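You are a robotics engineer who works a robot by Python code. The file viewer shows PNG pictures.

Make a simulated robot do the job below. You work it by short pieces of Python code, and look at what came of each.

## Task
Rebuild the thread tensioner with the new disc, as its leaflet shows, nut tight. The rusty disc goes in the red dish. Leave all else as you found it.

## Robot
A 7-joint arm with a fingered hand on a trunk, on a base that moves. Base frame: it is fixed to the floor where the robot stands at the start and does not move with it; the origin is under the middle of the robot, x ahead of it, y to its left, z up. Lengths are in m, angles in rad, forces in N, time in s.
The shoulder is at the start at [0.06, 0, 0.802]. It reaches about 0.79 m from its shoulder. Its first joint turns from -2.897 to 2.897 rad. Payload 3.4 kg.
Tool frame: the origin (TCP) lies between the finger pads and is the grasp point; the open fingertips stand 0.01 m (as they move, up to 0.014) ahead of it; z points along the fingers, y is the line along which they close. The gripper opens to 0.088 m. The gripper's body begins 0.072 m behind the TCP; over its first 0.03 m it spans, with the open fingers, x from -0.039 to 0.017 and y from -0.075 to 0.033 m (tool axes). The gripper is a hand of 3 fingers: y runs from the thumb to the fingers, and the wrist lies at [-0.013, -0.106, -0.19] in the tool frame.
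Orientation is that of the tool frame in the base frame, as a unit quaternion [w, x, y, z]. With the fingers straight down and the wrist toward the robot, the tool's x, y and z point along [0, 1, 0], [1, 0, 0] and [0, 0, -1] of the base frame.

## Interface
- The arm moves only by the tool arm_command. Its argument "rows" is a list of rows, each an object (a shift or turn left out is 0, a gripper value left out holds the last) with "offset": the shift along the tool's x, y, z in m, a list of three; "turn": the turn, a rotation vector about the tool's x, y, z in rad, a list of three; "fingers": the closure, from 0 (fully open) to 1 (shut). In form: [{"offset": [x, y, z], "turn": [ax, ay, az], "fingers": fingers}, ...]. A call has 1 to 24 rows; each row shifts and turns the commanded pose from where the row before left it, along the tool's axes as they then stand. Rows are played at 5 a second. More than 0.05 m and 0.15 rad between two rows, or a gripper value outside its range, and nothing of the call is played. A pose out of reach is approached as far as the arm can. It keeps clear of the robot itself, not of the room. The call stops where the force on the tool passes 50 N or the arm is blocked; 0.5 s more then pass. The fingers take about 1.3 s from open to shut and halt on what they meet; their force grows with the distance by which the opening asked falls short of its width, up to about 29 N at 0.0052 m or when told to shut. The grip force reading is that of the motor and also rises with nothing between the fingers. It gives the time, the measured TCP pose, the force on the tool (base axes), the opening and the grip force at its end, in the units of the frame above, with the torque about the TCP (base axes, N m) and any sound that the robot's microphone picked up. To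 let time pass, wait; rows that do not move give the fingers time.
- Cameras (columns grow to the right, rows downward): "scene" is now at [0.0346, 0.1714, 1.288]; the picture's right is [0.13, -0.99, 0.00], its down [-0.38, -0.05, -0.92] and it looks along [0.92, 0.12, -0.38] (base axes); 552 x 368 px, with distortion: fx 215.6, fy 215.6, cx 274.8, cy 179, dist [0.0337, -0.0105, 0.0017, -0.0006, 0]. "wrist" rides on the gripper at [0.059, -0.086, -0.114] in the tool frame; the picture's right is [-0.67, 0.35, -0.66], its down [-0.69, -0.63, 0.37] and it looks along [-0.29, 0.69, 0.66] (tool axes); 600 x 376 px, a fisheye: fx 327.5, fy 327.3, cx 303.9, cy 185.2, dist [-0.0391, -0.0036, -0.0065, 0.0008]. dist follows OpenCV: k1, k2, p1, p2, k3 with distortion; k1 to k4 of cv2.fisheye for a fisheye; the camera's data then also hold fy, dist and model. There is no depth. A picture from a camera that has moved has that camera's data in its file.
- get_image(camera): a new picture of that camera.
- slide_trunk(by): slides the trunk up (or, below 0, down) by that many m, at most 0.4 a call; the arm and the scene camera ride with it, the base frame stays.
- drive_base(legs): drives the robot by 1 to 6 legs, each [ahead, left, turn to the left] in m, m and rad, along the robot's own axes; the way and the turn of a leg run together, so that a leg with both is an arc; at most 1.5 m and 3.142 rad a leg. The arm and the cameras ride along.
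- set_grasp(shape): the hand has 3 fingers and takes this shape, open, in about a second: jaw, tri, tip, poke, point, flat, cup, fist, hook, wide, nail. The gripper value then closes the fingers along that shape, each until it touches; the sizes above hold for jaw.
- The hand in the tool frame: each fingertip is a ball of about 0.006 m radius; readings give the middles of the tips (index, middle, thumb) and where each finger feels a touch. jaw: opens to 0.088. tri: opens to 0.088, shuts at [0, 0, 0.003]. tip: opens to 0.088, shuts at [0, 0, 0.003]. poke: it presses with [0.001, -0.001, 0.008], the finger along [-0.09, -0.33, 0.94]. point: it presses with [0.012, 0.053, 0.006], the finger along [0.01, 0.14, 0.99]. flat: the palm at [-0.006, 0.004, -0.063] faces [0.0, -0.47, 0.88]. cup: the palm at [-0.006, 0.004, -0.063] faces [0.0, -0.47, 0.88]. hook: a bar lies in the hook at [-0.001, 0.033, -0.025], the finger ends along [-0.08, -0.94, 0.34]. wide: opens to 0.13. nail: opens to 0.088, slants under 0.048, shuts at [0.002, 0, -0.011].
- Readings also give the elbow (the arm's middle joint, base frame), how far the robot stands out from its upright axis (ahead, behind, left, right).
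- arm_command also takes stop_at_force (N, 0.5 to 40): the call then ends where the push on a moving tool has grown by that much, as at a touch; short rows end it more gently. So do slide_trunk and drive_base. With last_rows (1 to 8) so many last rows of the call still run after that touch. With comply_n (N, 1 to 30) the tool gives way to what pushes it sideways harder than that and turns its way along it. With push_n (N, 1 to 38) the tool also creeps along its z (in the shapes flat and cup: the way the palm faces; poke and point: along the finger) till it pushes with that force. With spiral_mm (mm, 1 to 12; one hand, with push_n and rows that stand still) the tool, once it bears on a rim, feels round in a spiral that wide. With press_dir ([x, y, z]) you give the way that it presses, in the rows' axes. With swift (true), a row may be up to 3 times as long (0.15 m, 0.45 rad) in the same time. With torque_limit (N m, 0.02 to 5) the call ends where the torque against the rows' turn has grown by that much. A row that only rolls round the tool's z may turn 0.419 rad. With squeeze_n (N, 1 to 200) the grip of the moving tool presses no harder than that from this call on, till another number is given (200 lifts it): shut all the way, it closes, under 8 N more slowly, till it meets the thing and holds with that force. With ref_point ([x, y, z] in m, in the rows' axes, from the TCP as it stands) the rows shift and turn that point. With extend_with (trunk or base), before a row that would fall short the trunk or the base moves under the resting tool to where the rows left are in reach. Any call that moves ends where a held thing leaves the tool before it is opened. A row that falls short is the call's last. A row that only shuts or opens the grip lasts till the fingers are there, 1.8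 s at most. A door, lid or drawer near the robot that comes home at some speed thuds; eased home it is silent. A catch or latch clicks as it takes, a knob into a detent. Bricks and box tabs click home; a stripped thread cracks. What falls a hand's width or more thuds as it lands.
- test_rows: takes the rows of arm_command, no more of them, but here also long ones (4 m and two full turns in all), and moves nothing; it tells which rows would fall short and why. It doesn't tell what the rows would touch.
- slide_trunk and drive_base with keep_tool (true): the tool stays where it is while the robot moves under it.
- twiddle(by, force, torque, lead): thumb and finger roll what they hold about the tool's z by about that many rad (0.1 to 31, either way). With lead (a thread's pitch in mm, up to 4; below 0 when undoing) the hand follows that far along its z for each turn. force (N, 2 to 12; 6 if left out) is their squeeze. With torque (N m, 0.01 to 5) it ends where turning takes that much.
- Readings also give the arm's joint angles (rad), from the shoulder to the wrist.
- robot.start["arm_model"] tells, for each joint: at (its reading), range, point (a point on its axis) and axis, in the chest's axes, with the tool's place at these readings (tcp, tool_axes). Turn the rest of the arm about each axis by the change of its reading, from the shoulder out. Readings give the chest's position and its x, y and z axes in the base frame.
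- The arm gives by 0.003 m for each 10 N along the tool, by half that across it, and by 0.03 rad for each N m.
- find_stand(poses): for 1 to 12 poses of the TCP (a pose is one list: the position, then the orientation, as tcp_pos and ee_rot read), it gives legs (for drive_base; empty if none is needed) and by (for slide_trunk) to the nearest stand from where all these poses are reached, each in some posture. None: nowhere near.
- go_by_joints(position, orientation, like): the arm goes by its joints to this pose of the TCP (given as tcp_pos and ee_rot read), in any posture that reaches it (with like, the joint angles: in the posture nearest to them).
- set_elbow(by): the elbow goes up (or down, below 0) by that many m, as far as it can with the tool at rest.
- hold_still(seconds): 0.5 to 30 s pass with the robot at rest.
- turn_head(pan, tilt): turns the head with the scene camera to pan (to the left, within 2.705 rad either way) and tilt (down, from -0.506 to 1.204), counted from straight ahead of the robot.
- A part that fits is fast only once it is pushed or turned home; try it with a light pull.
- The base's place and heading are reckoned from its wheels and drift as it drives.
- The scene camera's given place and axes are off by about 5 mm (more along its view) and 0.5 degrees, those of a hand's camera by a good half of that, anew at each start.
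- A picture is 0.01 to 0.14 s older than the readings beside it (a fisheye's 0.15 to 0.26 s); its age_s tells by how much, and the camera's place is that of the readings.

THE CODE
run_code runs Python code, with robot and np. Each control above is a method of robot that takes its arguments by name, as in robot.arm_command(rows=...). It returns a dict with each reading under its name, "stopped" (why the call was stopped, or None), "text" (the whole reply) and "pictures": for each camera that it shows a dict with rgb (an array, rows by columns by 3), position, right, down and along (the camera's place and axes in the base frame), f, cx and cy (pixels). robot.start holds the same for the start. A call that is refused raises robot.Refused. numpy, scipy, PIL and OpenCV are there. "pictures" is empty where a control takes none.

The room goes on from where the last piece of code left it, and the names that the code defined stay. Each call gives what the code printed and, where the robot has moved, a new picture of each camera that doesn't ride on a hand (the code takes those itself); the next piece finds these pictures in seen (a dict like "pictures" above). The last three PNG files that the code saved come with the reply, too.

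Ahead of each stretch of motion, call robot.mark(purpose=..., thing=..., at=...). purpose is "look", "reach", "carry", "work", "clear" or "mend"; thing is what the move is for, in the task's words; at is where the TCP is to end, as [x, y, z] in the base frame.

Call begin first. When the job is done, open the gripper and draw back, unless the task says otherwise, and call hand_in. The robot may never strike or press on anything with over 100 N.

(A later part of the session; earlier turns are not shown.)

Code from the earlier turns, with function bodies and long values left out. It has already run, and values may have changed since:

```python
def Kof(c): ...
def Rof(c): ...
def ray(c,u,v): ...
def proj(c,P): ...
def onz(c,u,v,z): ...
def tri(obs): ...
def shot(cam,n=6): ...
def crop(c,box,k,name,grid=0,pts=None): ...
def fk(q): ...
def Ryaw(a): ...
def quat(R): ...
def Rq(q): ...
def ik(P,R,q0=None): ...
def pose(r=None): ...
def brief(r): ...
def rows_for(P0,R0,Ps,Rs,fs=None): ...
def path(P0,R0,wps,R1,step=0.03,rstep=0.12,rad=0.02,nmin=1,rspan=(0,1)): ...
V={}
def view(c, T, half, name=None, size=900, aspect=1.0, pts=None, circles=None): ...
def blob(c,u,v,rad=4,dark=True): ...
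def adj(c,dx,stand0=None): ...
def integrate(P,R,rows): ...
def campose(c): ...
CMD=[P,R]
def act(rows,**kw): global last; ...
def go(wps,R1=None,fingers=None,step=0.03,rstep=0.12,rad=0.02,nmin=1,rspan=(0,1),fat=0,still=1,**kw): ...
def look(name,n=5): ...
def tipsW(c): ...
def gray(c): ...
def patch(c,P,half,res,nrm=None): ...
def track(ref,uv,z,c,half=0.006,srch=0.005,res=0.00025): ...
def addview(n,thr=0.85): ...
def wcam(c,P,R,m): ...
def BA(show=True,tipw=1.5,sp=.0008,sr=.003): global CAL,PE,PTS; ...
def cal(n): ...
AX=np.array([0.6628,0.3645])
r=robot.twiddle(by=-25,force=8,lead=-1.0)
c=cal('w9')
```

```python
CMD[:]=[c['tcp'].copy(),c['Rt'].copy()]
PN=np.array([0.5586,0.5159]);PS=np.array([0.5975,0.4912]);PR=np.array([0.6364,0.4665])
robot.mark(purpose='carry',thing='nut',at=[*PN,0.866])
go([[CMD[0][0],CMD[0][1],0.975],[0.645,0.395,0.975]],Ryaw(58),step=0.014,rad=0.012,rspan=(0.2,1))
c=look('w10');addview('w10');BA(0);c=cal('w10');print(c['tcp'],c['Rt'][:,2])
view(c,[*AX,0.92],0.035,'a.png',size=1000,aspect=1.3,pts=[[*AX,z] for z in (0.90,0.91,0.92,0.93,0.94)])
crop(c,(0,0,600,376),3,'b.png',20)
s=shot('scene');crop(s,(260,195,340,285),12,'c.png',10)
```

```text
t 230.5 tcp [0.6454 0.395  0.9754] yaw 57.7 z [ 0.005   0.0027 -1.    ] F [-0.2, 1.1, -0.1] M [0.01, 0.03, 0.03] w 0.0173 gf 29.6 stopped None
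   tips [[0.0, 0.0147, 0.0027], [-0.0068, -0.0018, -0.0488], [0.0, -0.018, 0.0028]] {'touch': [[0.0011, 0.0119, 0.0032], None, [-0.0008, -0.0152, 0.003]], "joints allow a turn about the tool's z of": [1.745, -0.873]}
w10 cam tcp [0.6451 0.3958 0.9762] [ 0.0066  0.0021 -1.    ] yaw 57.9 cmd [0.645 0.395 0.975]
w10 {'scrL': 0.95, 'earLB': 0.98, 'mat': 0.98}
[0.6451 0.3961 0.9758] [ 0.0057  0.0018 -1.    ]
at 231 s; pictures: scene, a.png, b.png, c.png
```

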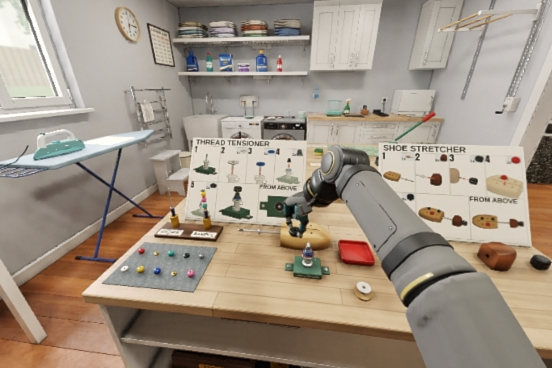

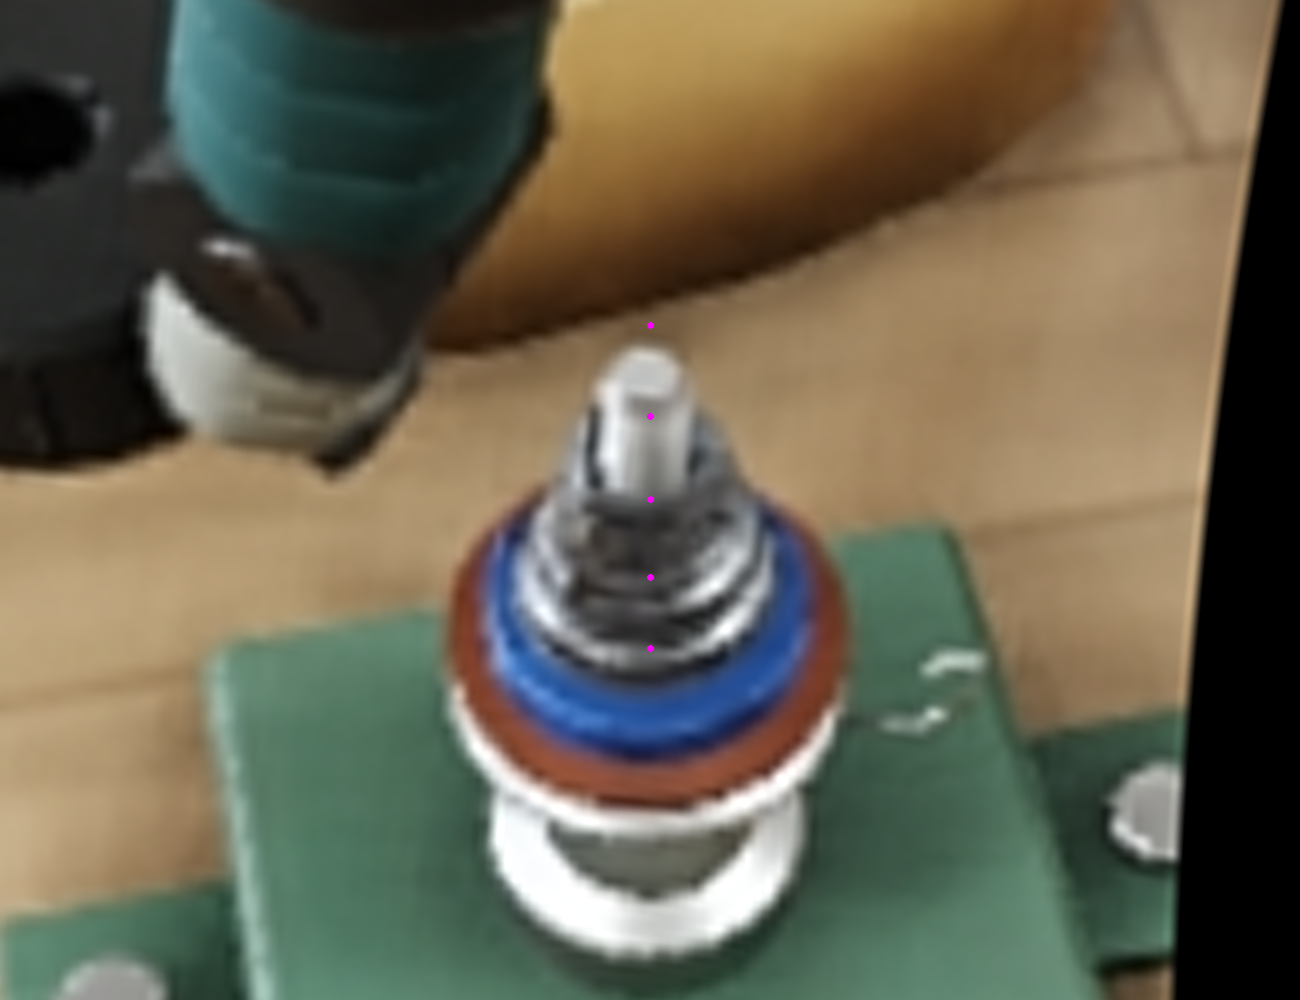

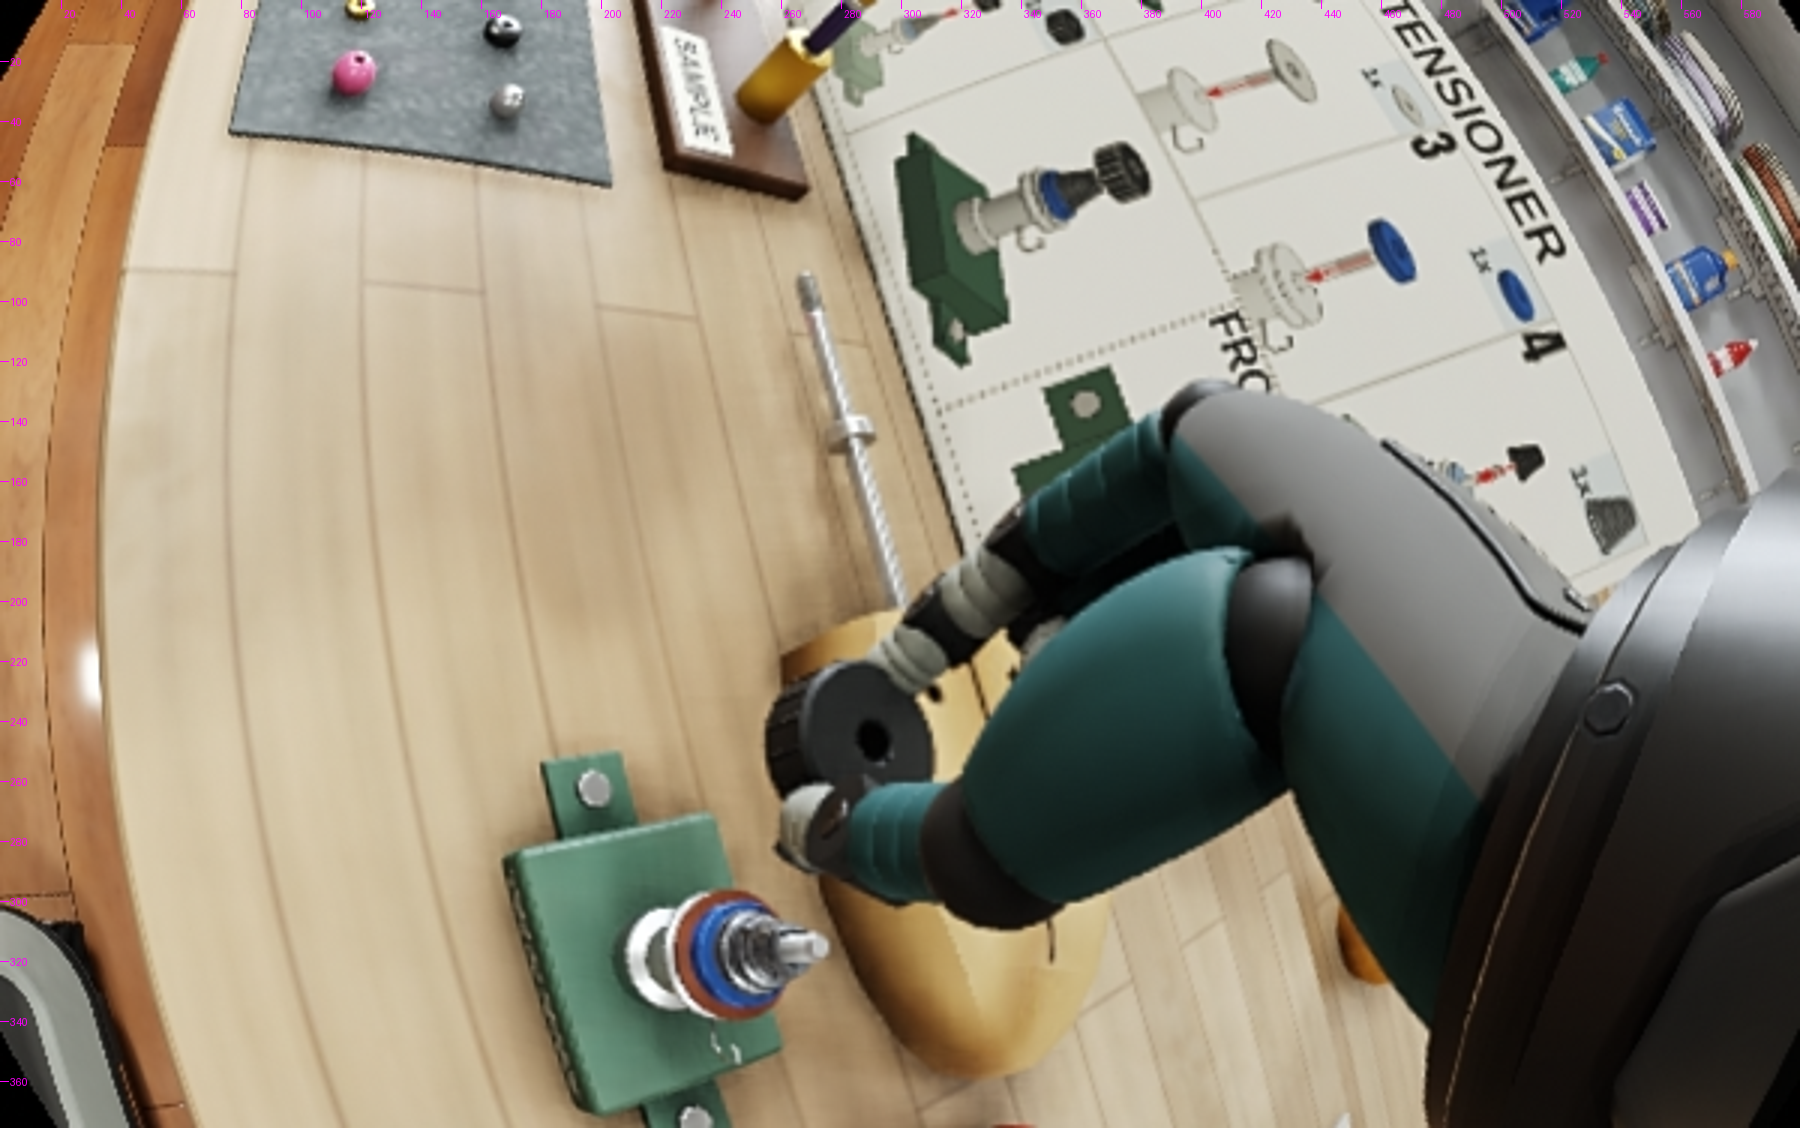

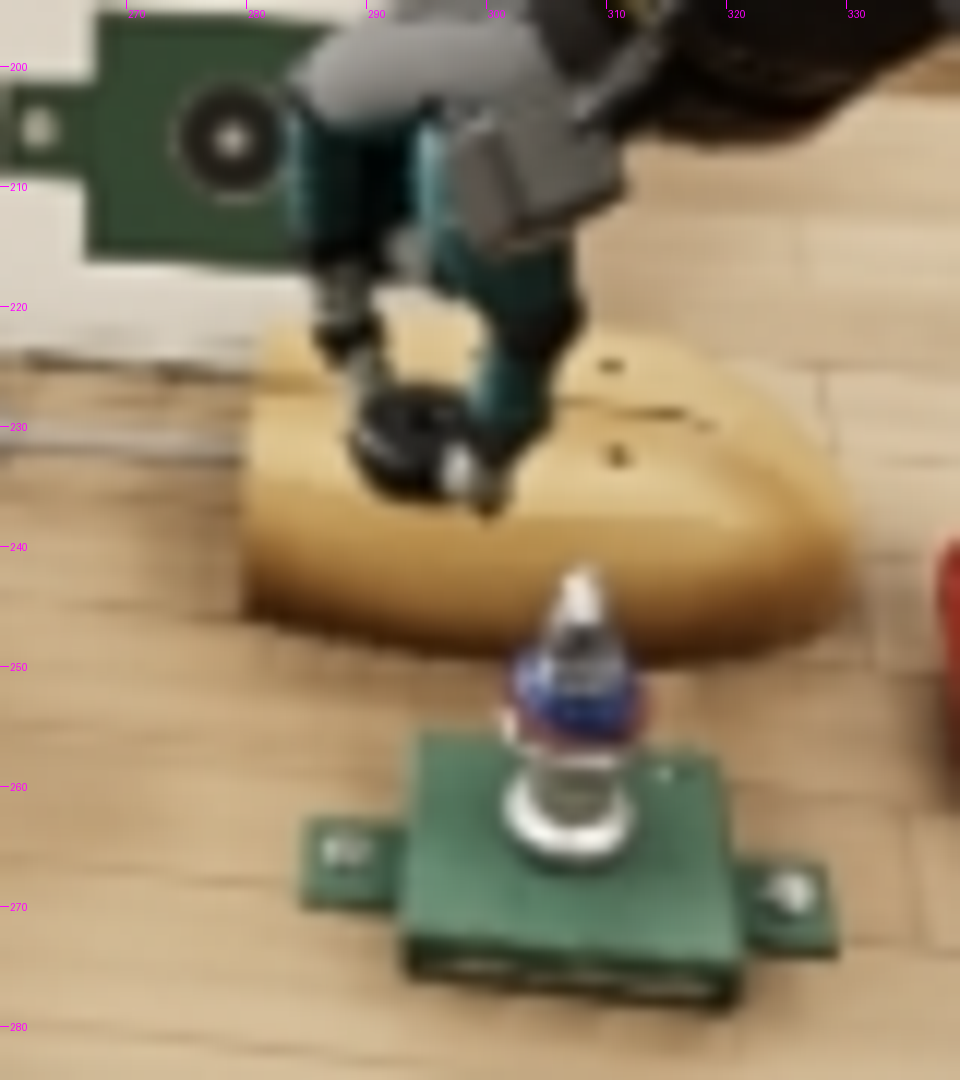

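```python
robot.mark(purpose='carry',thing='nut',at=[*PN,0.866])
go([[PN[0]+0.012,PN[1]-0.017,0.93],[*PN,0.90],[*PN,0.872]],step=0.03,rad=0.03,squeeze_n=10,still=1)
r=act([{'offset':[0,0,0.001]}]*12,stop_at_force=2.5)
c=look('w11');c=cal('w11')
view(c,[*PN,0.86],0.035,'a.png',size=1000,aspect=1.3,pts=tipsW(c),circles=[([*PN,0.8655],0.0128)])
```

```text
t 232.9 tcp [0.5593 0.5186 0.87  ] yaw 57.7 z [-0.0025 -0.0014 -1.    ] F [0.5, -0.8, -0.4] M [0.0, 0.0, 0.03] w 0.0193 gf 9.8 stopped None
   tips [[-0.0001, 0.016, 0.0038], [-0.0068, -0.0018, -0.0488], [0.0011, -0.0191, 0.0028]] {'touch': [[0.0003, 0.0122, 0.004], None, [0.0008, -0.0149, 0.0023]], "joints allow a turn about the tool's z of": [1.745, -1.571]}
t 236.0 tcp [0.5592 0.5151 0.8627] yaw 57.7 z [-0.0025 -0.0014 -1.    ] F [0.9, 1.0, 1.3] M [0.01, -0.03, 0.01] w 0.0193 gf 9.7 stopped stopped in row 12: the force on the tool changed by as much as was asked; the commanded pose now lies on the row's line, as far along as the tool got
   tips [[-0.0001, 0.016, 0.0038], [-0.0068, -0.0018, -0.0488], [-0.0008, -0.0173, 0.0009]] {'touch': [[-0.0005, 0.0131, 0.0035], None, [-0.0006, -0.0138, 0.002]], "joints allow a turn about the tool's z of": [1.745, -1.571], 'stopped in row 12': "the force on the tool changed by as much as was asked; the commanded pose now lies on the row's line, as far along as the tool got"}
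clock: 236.0
tcp_pos: [0.5592, 0.5151, 0.8627]
ee_rot: [-0.001, 0.278, 0.961, -0.001]
force: [0.9, 1.0, 1.3]
moment: [0.01, -0.03, 0.01]
gripper_width: 0.0193
grip_force: 9.7
shape: tip
fingertips: [[-0.0001, 0.016, 0.0038], [-0.0068, -0.0018, -0.0488], [-0.0008, -0.0173, 0.0009]]
touch: [[-0.0005, 0.0131, 0.0035], -, [-0.0006, -0.0138, 0.002]]
joint angles: [-0.483, 0.124, 0.222, 1.569, -0.024, 0.806, -0.003]
elbow: [0.3459, 0.1586, 1.0533]
joints allow a turn about the tool's z of: [1.745, -1.571]
trunk travel left (down, up): [-0.275, 0.315]
robot x, y, heading: [0.2497, 0.0837, 0.296]
stands out: [0.462, 0.255, 0.354, 0.255]
chest position: [0.2466, 0.0876, 0.8017]
chest axes: [[0.9564, 0.2922, 0.0005], [-0.2922, 0.9564, -0.0009], [-0.0007, 0.0007, 1.0]]
head pan, tilt: [0.129, 0.393]
stopped in row 12: the force on the tool changed by as much as was asked; the commanded pose now lies on the row's line, as far along as the tool got
w11 cam tcp [0.5582 0.516  0.8631] [-0.0007 -0.0014 -1.    ] yaw 57.8 cmd [0.5592 0.5151 0.8627]
at 236 s; pictures: scene, a.png
```

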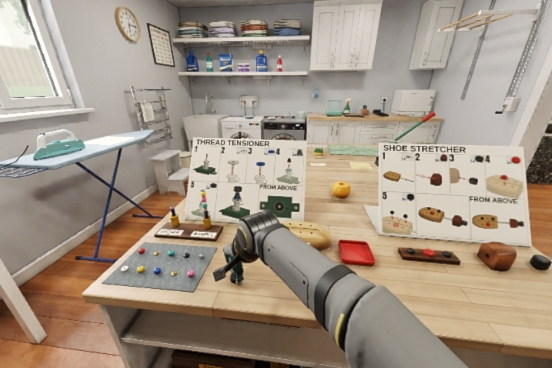

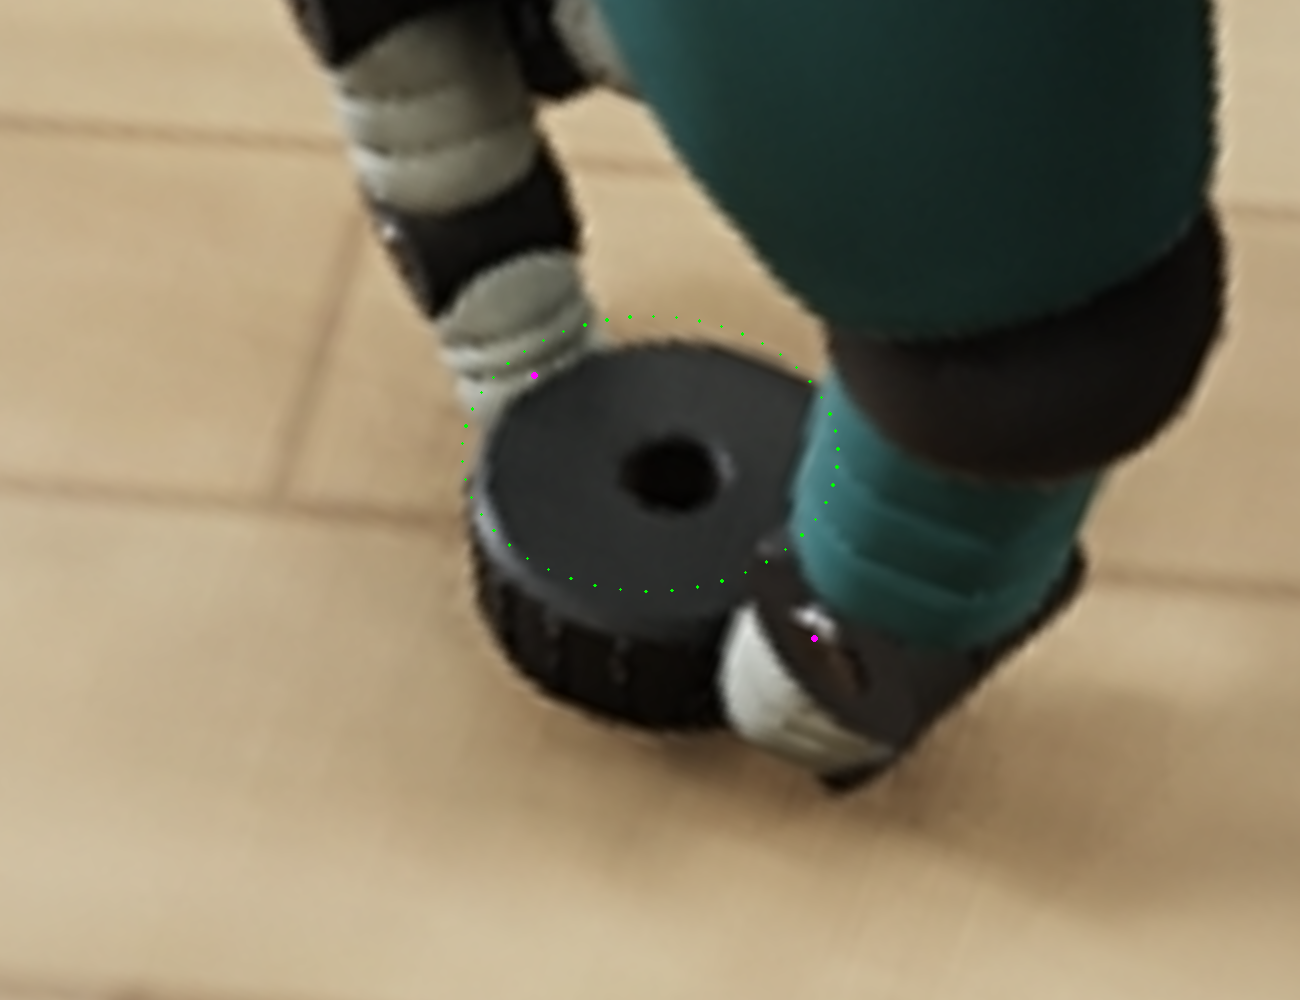

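```python
for n in ('w9','w10','w11'): print(n,blob(V[n],291,246,8))
NUTSET=(c['tcp'].copy(),c['Rt'].copy())
CMD[:]=[c['tcp'].copy(),c['Rt'].copy()]
robot.mark(purpose='clear',thing='nut',at=[*PN,0.90])
act([{'fingers':0.58}])
c=look('w12');c=cal('w12');print(blob(V['w12'],291,246,8))
view(c,[*PN,0.86],0.035,'a.png',size=1000,aspect=1.3,pts=tipsW(c),circles=[([*PN,0.863],0.0128)])
```

```text
w9 (np.float64(291.8508883132154), np.float64(245.34696577192307))
w10 (np.float64(290.5726321775437), np.float64(246.14870628376454))
w11 (np.float64(291.70493280165414), np.float64(246.62872544675824))
t 237.4 tcp [0.5593 0.5148 0.8617] yaw 57.7 z [-0.0025 -0.0014 -1.    ] F [0.5, -0.2, -0.3] M [0.02, -0.01, -0.02] w 0.0351 gf 0.0 stopped None
   tips [[0.0006, 0.024, 0.0043], [-0.0073, -0.0035, -0.0415], [-0.0005, -0.0258, 0.0034]] {'mean force': [0.39, 0.38, 0.53], "joints allow a turn about the tool's z of": [1.745, -1.571]}
w12 cam tcp [0.5581 0.5159 0.8625] [-0.0013 -0.0022 -1.    ] yaw 57.8 cmd [0.5587 0.5156 0.8629]
(np.float64(292.45541247969186), np.float64(246.37517299476505))
at 237 s; pictures: scene, a.png
```

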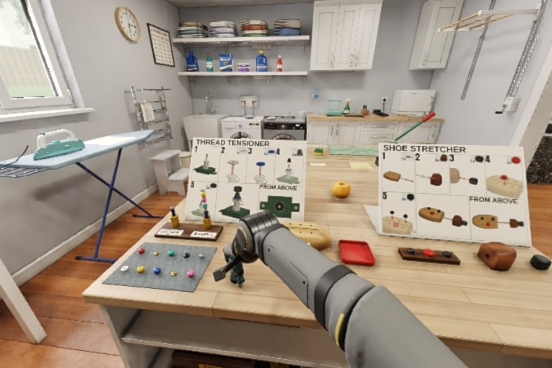

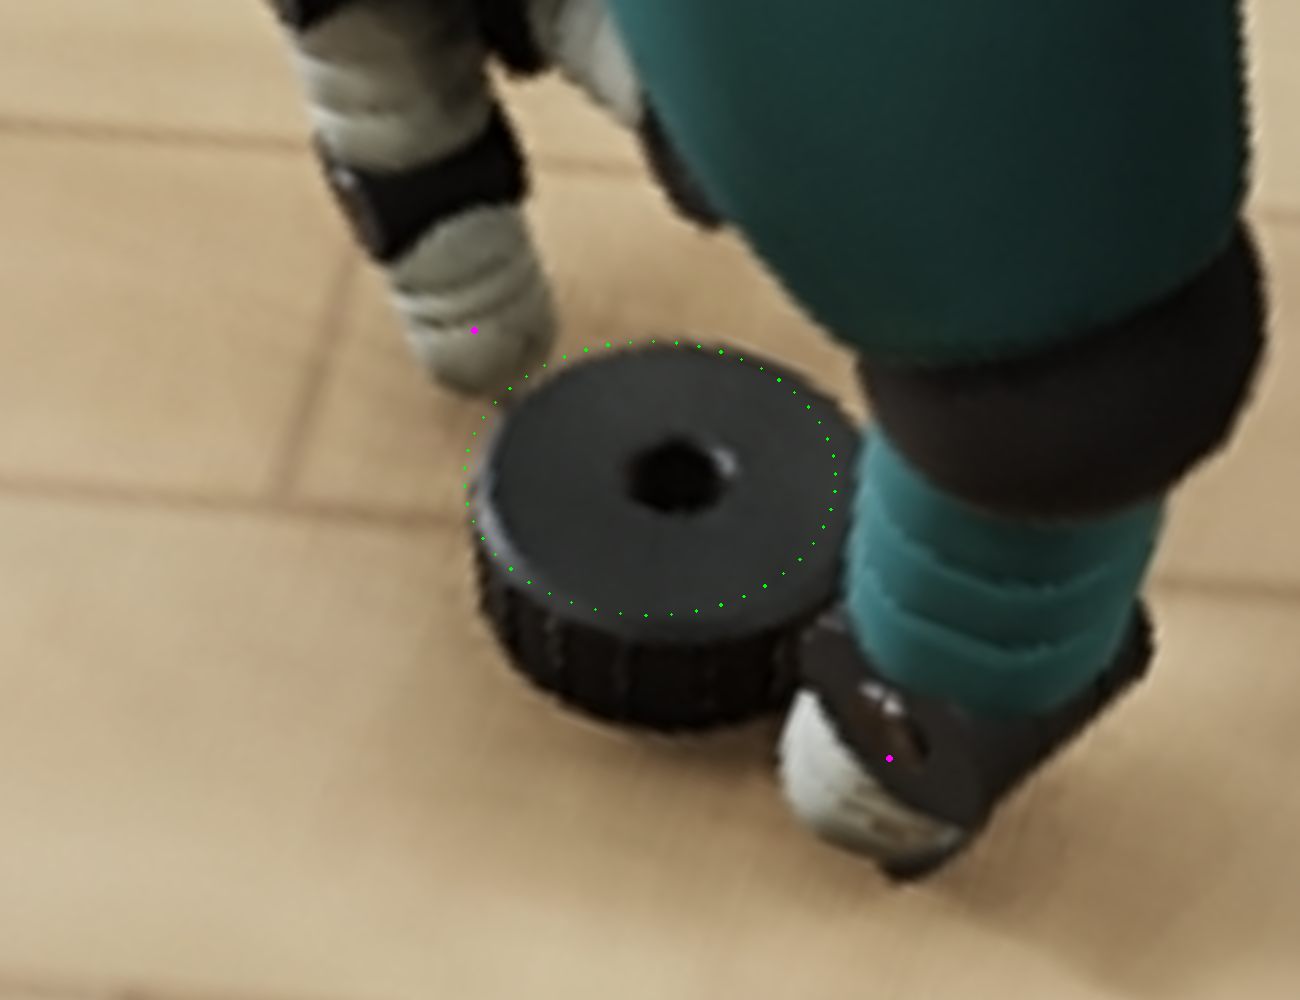

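```python
robot.mark(purpose='reach',thing='spring',at=[*AX,0.948])
go([[*PN,0.91],[0.62,0.43,0.965],[*AX,0.965],[*AX,0.948]],Ryaw(58),step=0.035,rad=0.03,fingers=0.64,fat=0.5,still=2)
c=look('w13');addview('w13');BA(0);c=cal('w13');print(c['tcp'],c['Rt'][:,2],PTS['nut'])
circ=[([*AX,0.935],0.003),([*AX,0.9255],0.0055),([*AX,0.907],0.0095),([*AX,0.9065],0.0118),([*AX,0.902],0.015)]
view(c,[*AX,0.915],0.026,'a.png',size=1100,aspect=1.2,pts=tipsW(c),circles=circ)
view(c,[*AX,0.915],0.026,'b.png',size=1100,aspect=1.2)
```

```text
t 239.8 tcp [0.6625 0.3643 0.9507] yaw 58.0 z [-0.0014  0.0025 -1.    ] F [-0.5, 0.2, -0.3] M [-0.03, 0.0, -0.01] w 0.0313 gf 0.1 stopped None
   tips [[0.0001, 0.0225, 0.0027], [-0.0068, -0.0027, -0.0395], [-0.0007, -0.0232, 0.0034]] {'mean force': [0.05, -0.47, -0.11], "joints allow a turn about the tool's z of": [1.92, -1.047]}
w13 cam tcp [0.6626 0.3644 0.9507] [-0.0011  0.003  -1.    ] yaw 58.1 cmd [0.6628 0.3645 0.948 ]
w13 {'scrL': 0.98, 'scrR': 0.97, 'earRF': 0.99, 'earRB': 0.98, 'earLB': 0.98, 'h1': 0.9, 'h2': 0.85, 'mat': 0.99}
[0.6622 0.3649 0.9516] [-0.0008  0.0034 -1.    ] [0.6629 0.3648 0.9404]
at 240 s; pictures: scene, a.png, b.png
```

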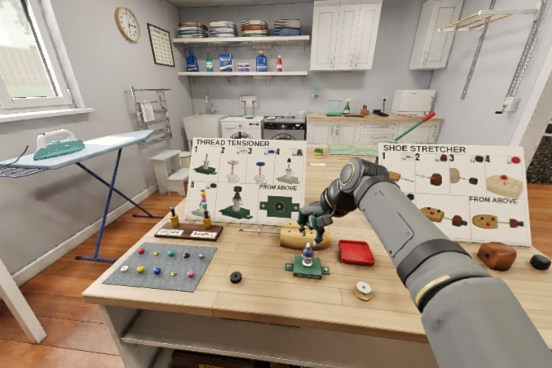

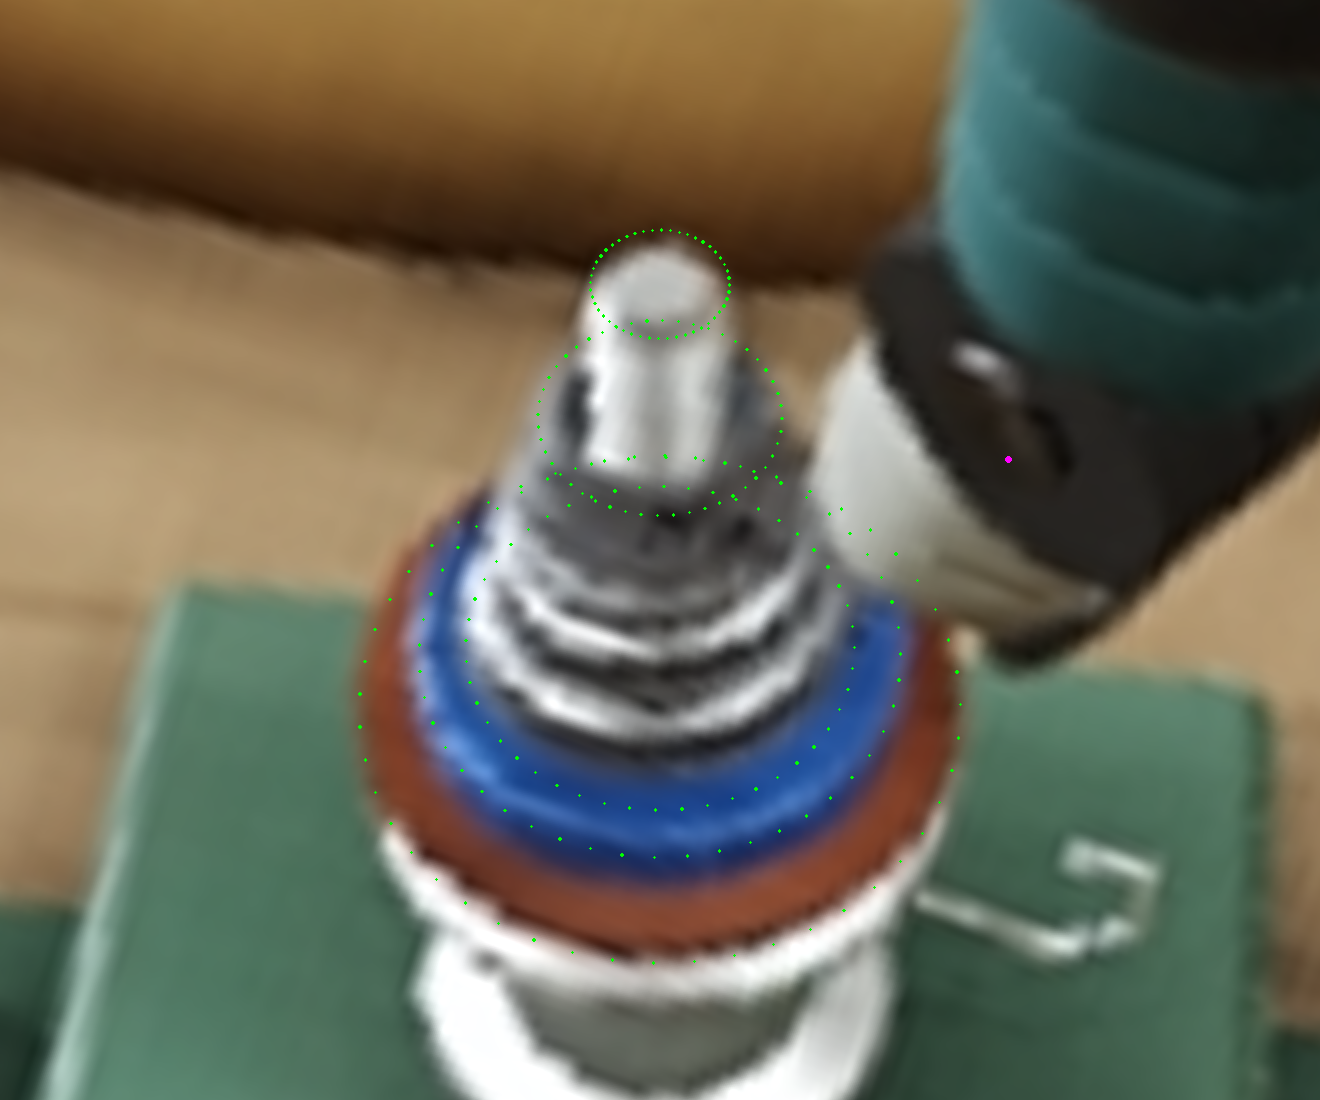

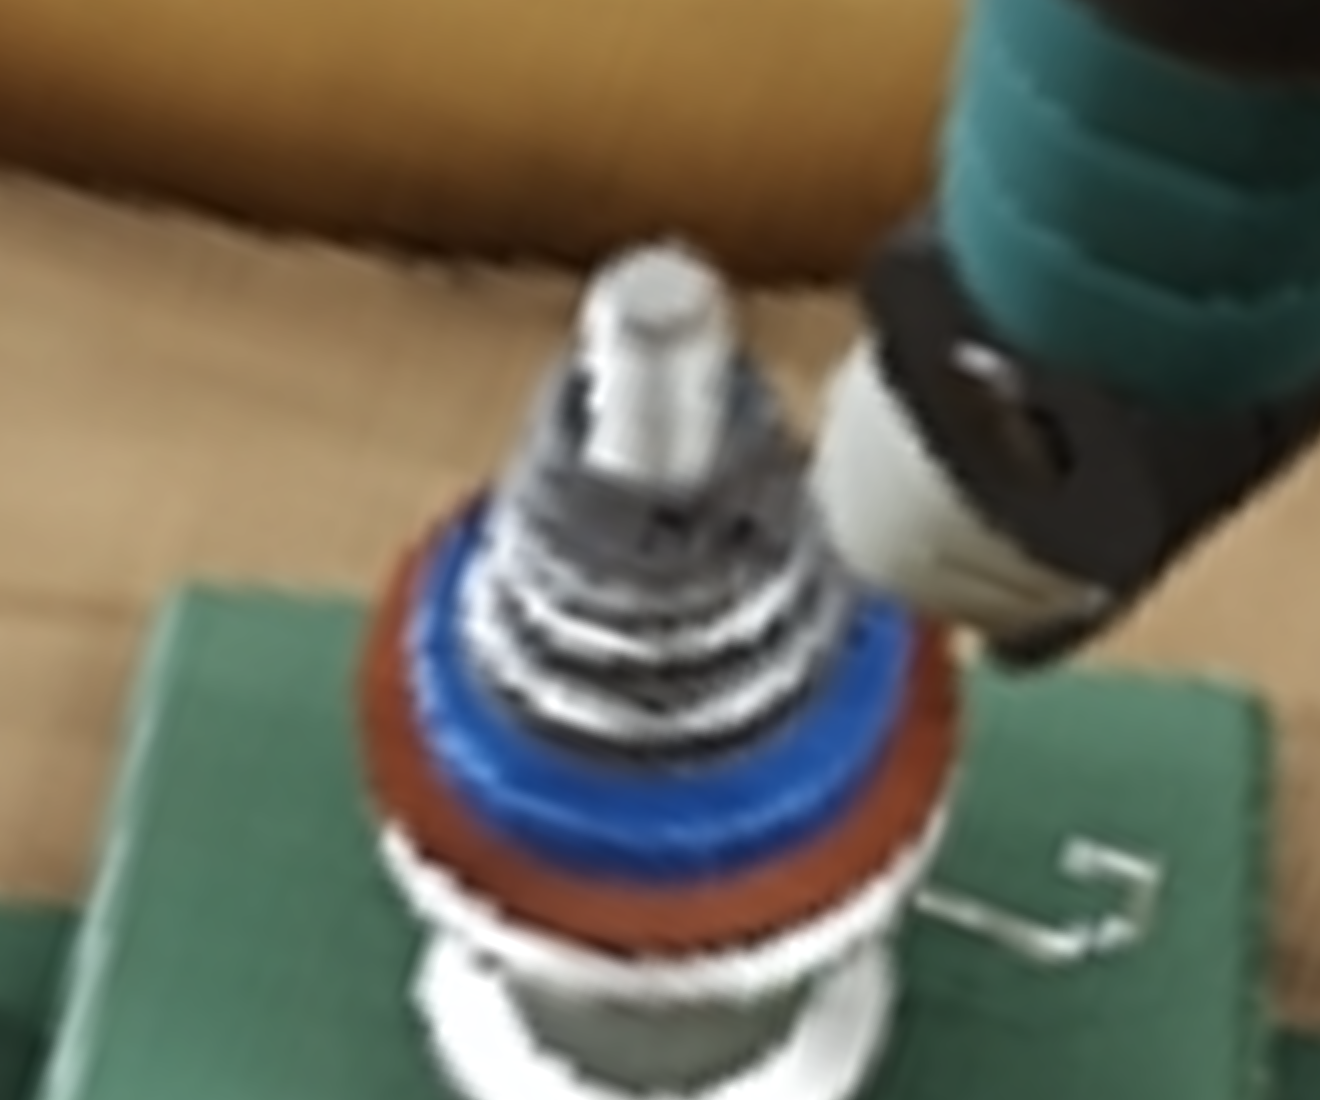

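```python
def sync(c): CMD[0]=c['tcp'].copy()
def lookT(n):
    look(n);addview(n);BA(0);c=cal(n);print('  true',c['tcp'],c['Rt'][:,2]);return c
AX=np.array([0.6628,0.3647])
sync(c)
robot.mark(purpose='reach',thing='spring',at=[*AX,0.921])
go([*AX,0.921],step=0.012,still=1)
act([{'fingers':1.0}],squeeze_n=5)
c=lookT('w14')
view(c,[*AX,0.915],0.026,'a.png',size=1100,aspect=1.2,pts=tipsW(c))
```

```text
t 241.1 tcp [0.663  0.3661 0.9158] yaw 58.0 z [-0.0014  0.0025 -1.    ] F [0.4, 0.1, 0.1] M [0.03, 0.0, -0.03] w 0.0313 gf 0.1 stopped None
   tips [[0.0001, 0.0225, 0.0027], [-0.0068, -0.0027, -0.0395], [-0.0007, -0.0232, 0.0034]] {"joints allow a turn about the tool's z of": [2.094, -1.222]}
t 242.8 tcp [0.663  0.366  0.9161] yaw 58.0 z [ 0.0006  0.0019 -1.    ] F [-0.2, 0.1, -0.2] M [0.01, 0.03, 0.01] w 0.011 gf 5.1 stopped None
   tips [[0.0012, 0.0113, 0.0042], [-0.0065, -0.0027, -0.0451], [0.0002, -0.0138, 0.0027]] {'mean force': [0.03, 0.07, 0.59], 'touch': [[0.0016, 0.0085, 0.0056], None, [-0.0007, -0.0103, 0.0037]], "joints allow a turn about the tool's z of": [2.094, -1.222]}
w14 cam tcp [0.6628 0.3659 0.9183] [ 0.0015  0.0017 -1.    ] yaw 58.0 cmd [0.6628 0.3647 0.921 ]
w14 {'scrL': 0.96, 'scrR': 0.96, 'earRB': 0.96, 'earLB': 0.99}
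  true [0.6633 0.3652 0.9173] [ 0.0013  0.0014 -1.    ]
at 243 s; pictures: scene, a.png
```

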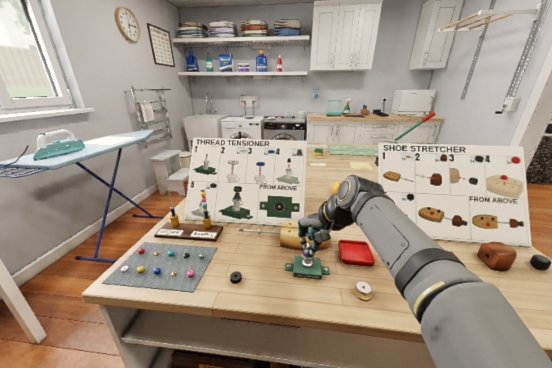

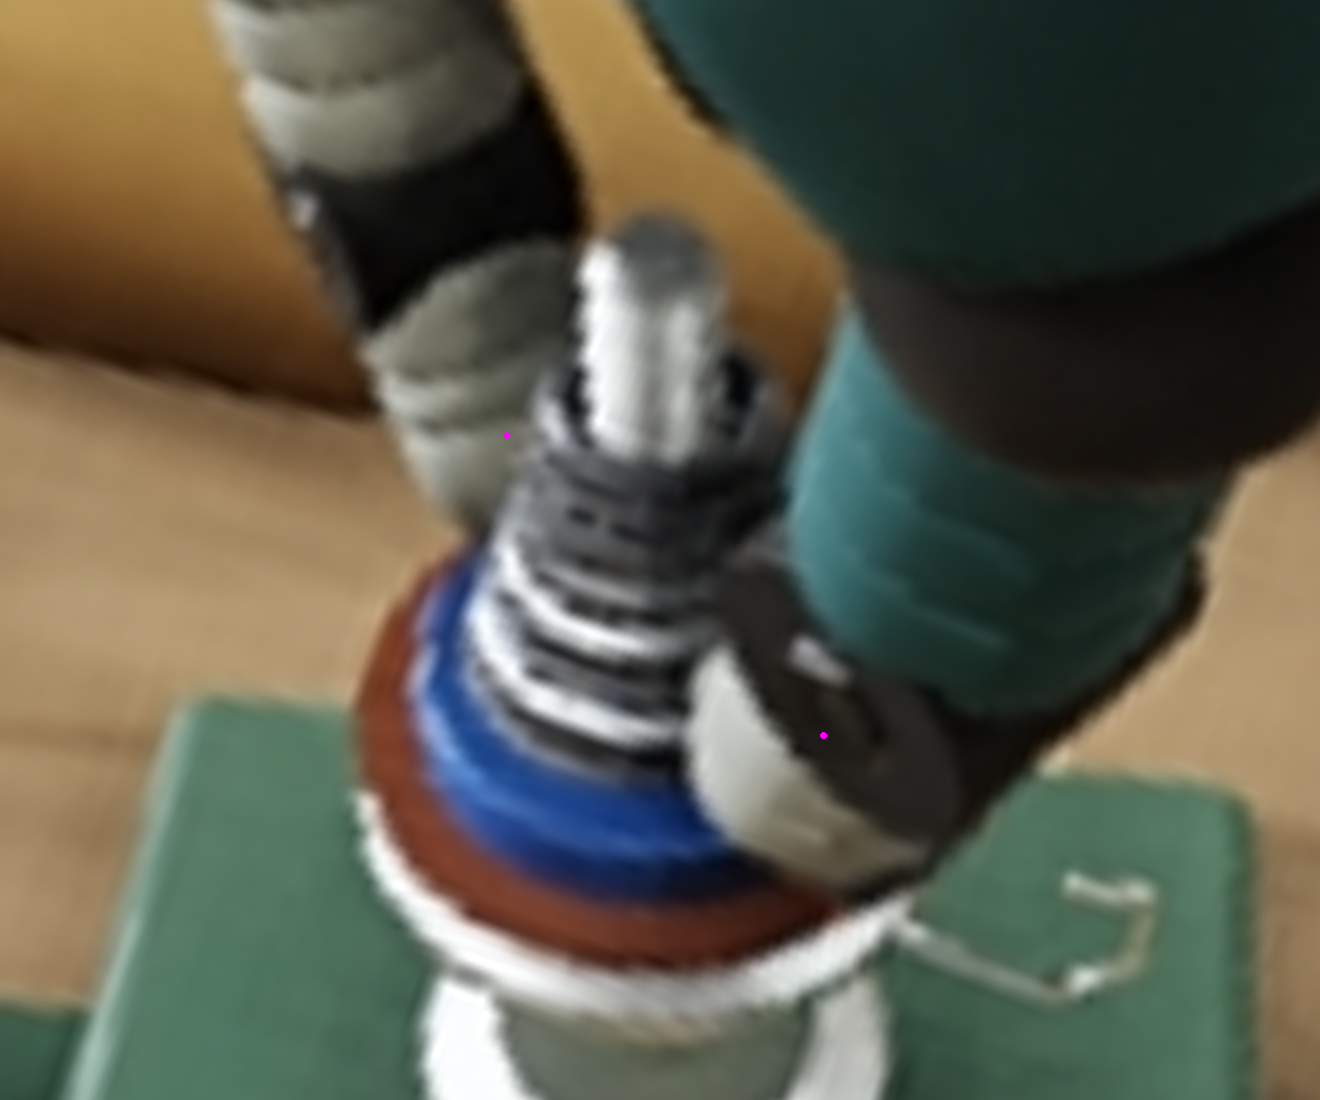

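```python
CMD[0]=np.array([0.6634,0.3647,0.9174])
SPR_PICK=(c['tcp'].copy(),c['Rt'].copy())
robot.mark(purpose='carry',thing='spring',at=[*PS,0.857])
go([CMD[0][0],CMD[0][1],0.956],step=0.008,still=1)
c=lookT('w15')
view(c,[*AX,0.935],0.04,'a.png',size=1100,aspect=1.2,pts=tipsW(c))
```

```text
t 244.8 tcp [0.664  0.3632 0.955 ] yaw 58.0 z [ 0.0006  0.0019 -1.    ] F [0.3, -0.5, 0.0] M [-0.01, -0.03, -0.05] w 0.011 gf 4.7 stopped None
   tips [[0.0012, 0.0113, 0.0042], [-0.0065, -0.0017, -0.0471], [0.0, -0.014, 0.002]] {'touch': [[0.0005, 0.0072, 0.0042], None, [-0.0003, -0.01, 0.0038]], "joints allow a turn about the tool's z of": [1.92, -1.047]}
w15 cam tcp [0.6644 0.364  0.9556] [-0.      0.0014 -1.    ] yaw 58.1 cmd [0.6634 0.3647 0.956 ]
w15 {'scrL': 0.98, 'scrR': 0.97, 'earRF': 0.99, 'earRB': 0.98, 'earLB': 0.99, 'mat': 0.99}
  true [0.664  0.3642 0.9551] [-0.0001  0.0019 -1.    ]
at 245 s; pictures: scene, a.png
```

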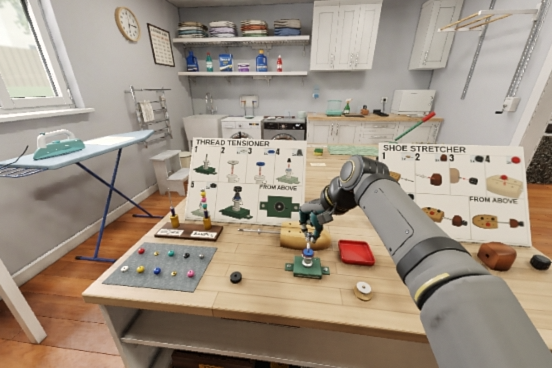

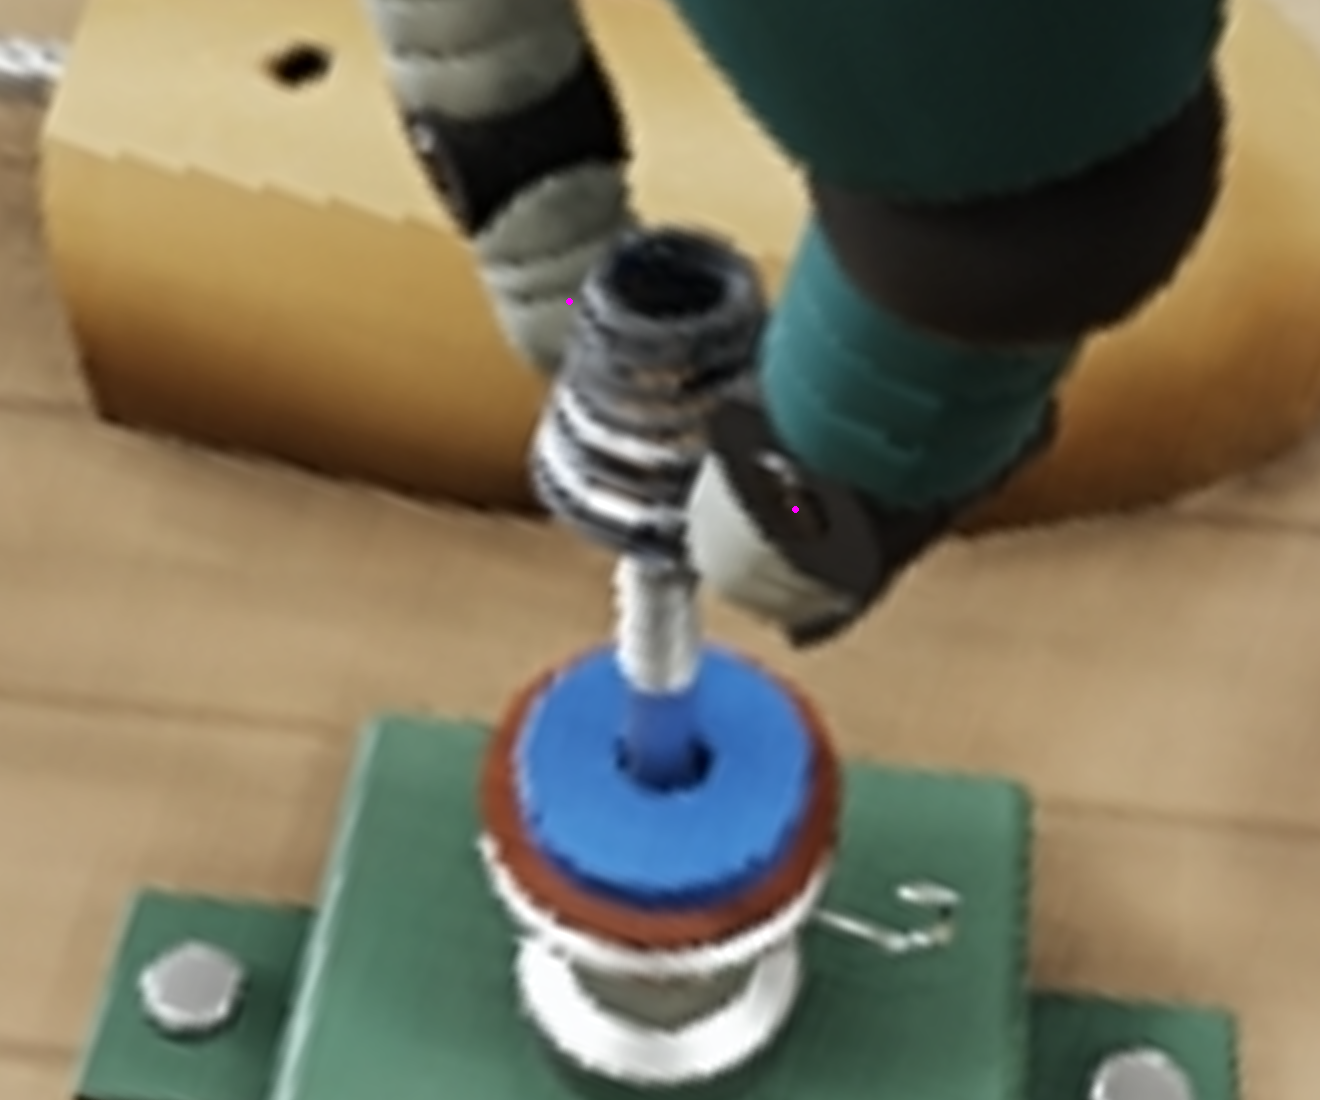

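```python
robot.mark(purpose='carry',thing='spring',at=[*PS,0.857])
go([[0.64,0.41,0.958],[*PS,0.915],[*PS,0.864]],step=0.025,rad=0.03,still=1)
z0=CMD[0].copy();R0=CMD[1].copy()
r=act([{'offset':[0,0,0.001]}]*12,stop_at_force=2.0)
CMD[:]=[np.array([z0[0],z0[1],r['tcp_pos'][2]]),R0]
look('w16');c=cal('w16')
view(c,[*PS,0.856],0.03,'a.png',size=1000,aspect=1.3,pts=tipsW(c))
```

```text
t 247.3 tcp [0.5944 0.4915 0.8631] yaw 58.0 z [ 0.0006  0.0019 -1.    ] F [0.0, 0.2, 0.4] M [0.02, 0.01, 0.0] w 0.0109 gf 5.1 stopped None
   tips [[0.0012, 0.0113, 0.0042], [-0.0065, -0.0017, -0.0471], [0.0012, -0.0138, 0.002]] {'touch': [[0.0013, 0.0068, 0.0043], None, [-0.0003, -0.0089, 0.0034]], "joints allow a turn about the tool's z of": [1.92, -1.396]}
t 249.0 tcp [0.5966 0.4922 0.8616] yaw 58.0 z [ 0.0006  0.0019 -1.    ] F [0.9, -0.2, 1.9] M [0.07, -0.04, 0.02] w 0.0109 gf 4.9 stopped stopped in row 6: the force on the tool changed by as much as was asked; the commanded pose now lies on the row's line, as far along as the tool got
   tips [[0.0012, 0.0113, 0.0042], [-0.0065, -0.0017, -0.0471], [0.0012, -0.0138, 0.002]] {'touch': [[0.0017, 0.0091, 0.0059], None, [-0.0003, -0.0089, 0.0039]], "joints allow a turn about the tool's z of": [1.92, -1.571], 'stopped in row 6': "the force on the tool changed by as much as was asked; the commanded pose now lies on the row's line, as far along as the tool got"}
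clock: 249.0
tcp_pos: [0.5966, 0.4922, 0.8616]
ee_rot: [0.0, 0.276, 0.961, 0.001]
force: [0.9, -0.2, 1.9]
moment: [0.07, -0.04, 0.02]
gripper_width: 0.0109
grip_force: 4.9
shape: tip
fingertips: [[0.0012, 0.0113, 0.0042], [-0.0065, -0.0017, -0.0471], [0.0012, -0.0138, 0.002]]
touch: [[0.0017, 0.0091, 0.0059], -, [-0.0003, -0.0089, 0.0039]]
joint angles: [-0.396, 0.136, 0.188, 1.564, 0.084, 0.805, -0.178]
elbow: [0.3515, 0.1516, 1.0534]
joints allow a turn about the tool's z of: [1.92, -1.571]
trunk travel left (down, up): [-0.275, 0.315]
robot x, y, heading: [0.2497, 0.0837, 0.296]
stands out: [0.491, 0.255, 0.32, 0.255]
chest position: [0.2466, 0.0876, 0.8017]
chest axes: [[0.9564, 0.2922, 0.0004], [-0.2922, 0.9564, -0.0009], [-0.0007, 0.0007, 1.0]]
head pan, tilt: [0.129, 0.393]
stopped in row 6: the force on the tool changed by as much as was asked; the commanded pose now lies on the row's line, as far along as the tool got
w16 cam tcp [0.5973 0.4919 0.8611] [ 0.0006  0.0028 -1.    ] yaw 58.1 cmd [0.5975 0.4912 0.8616]
at 249 s; pictures: scene, a.png
```

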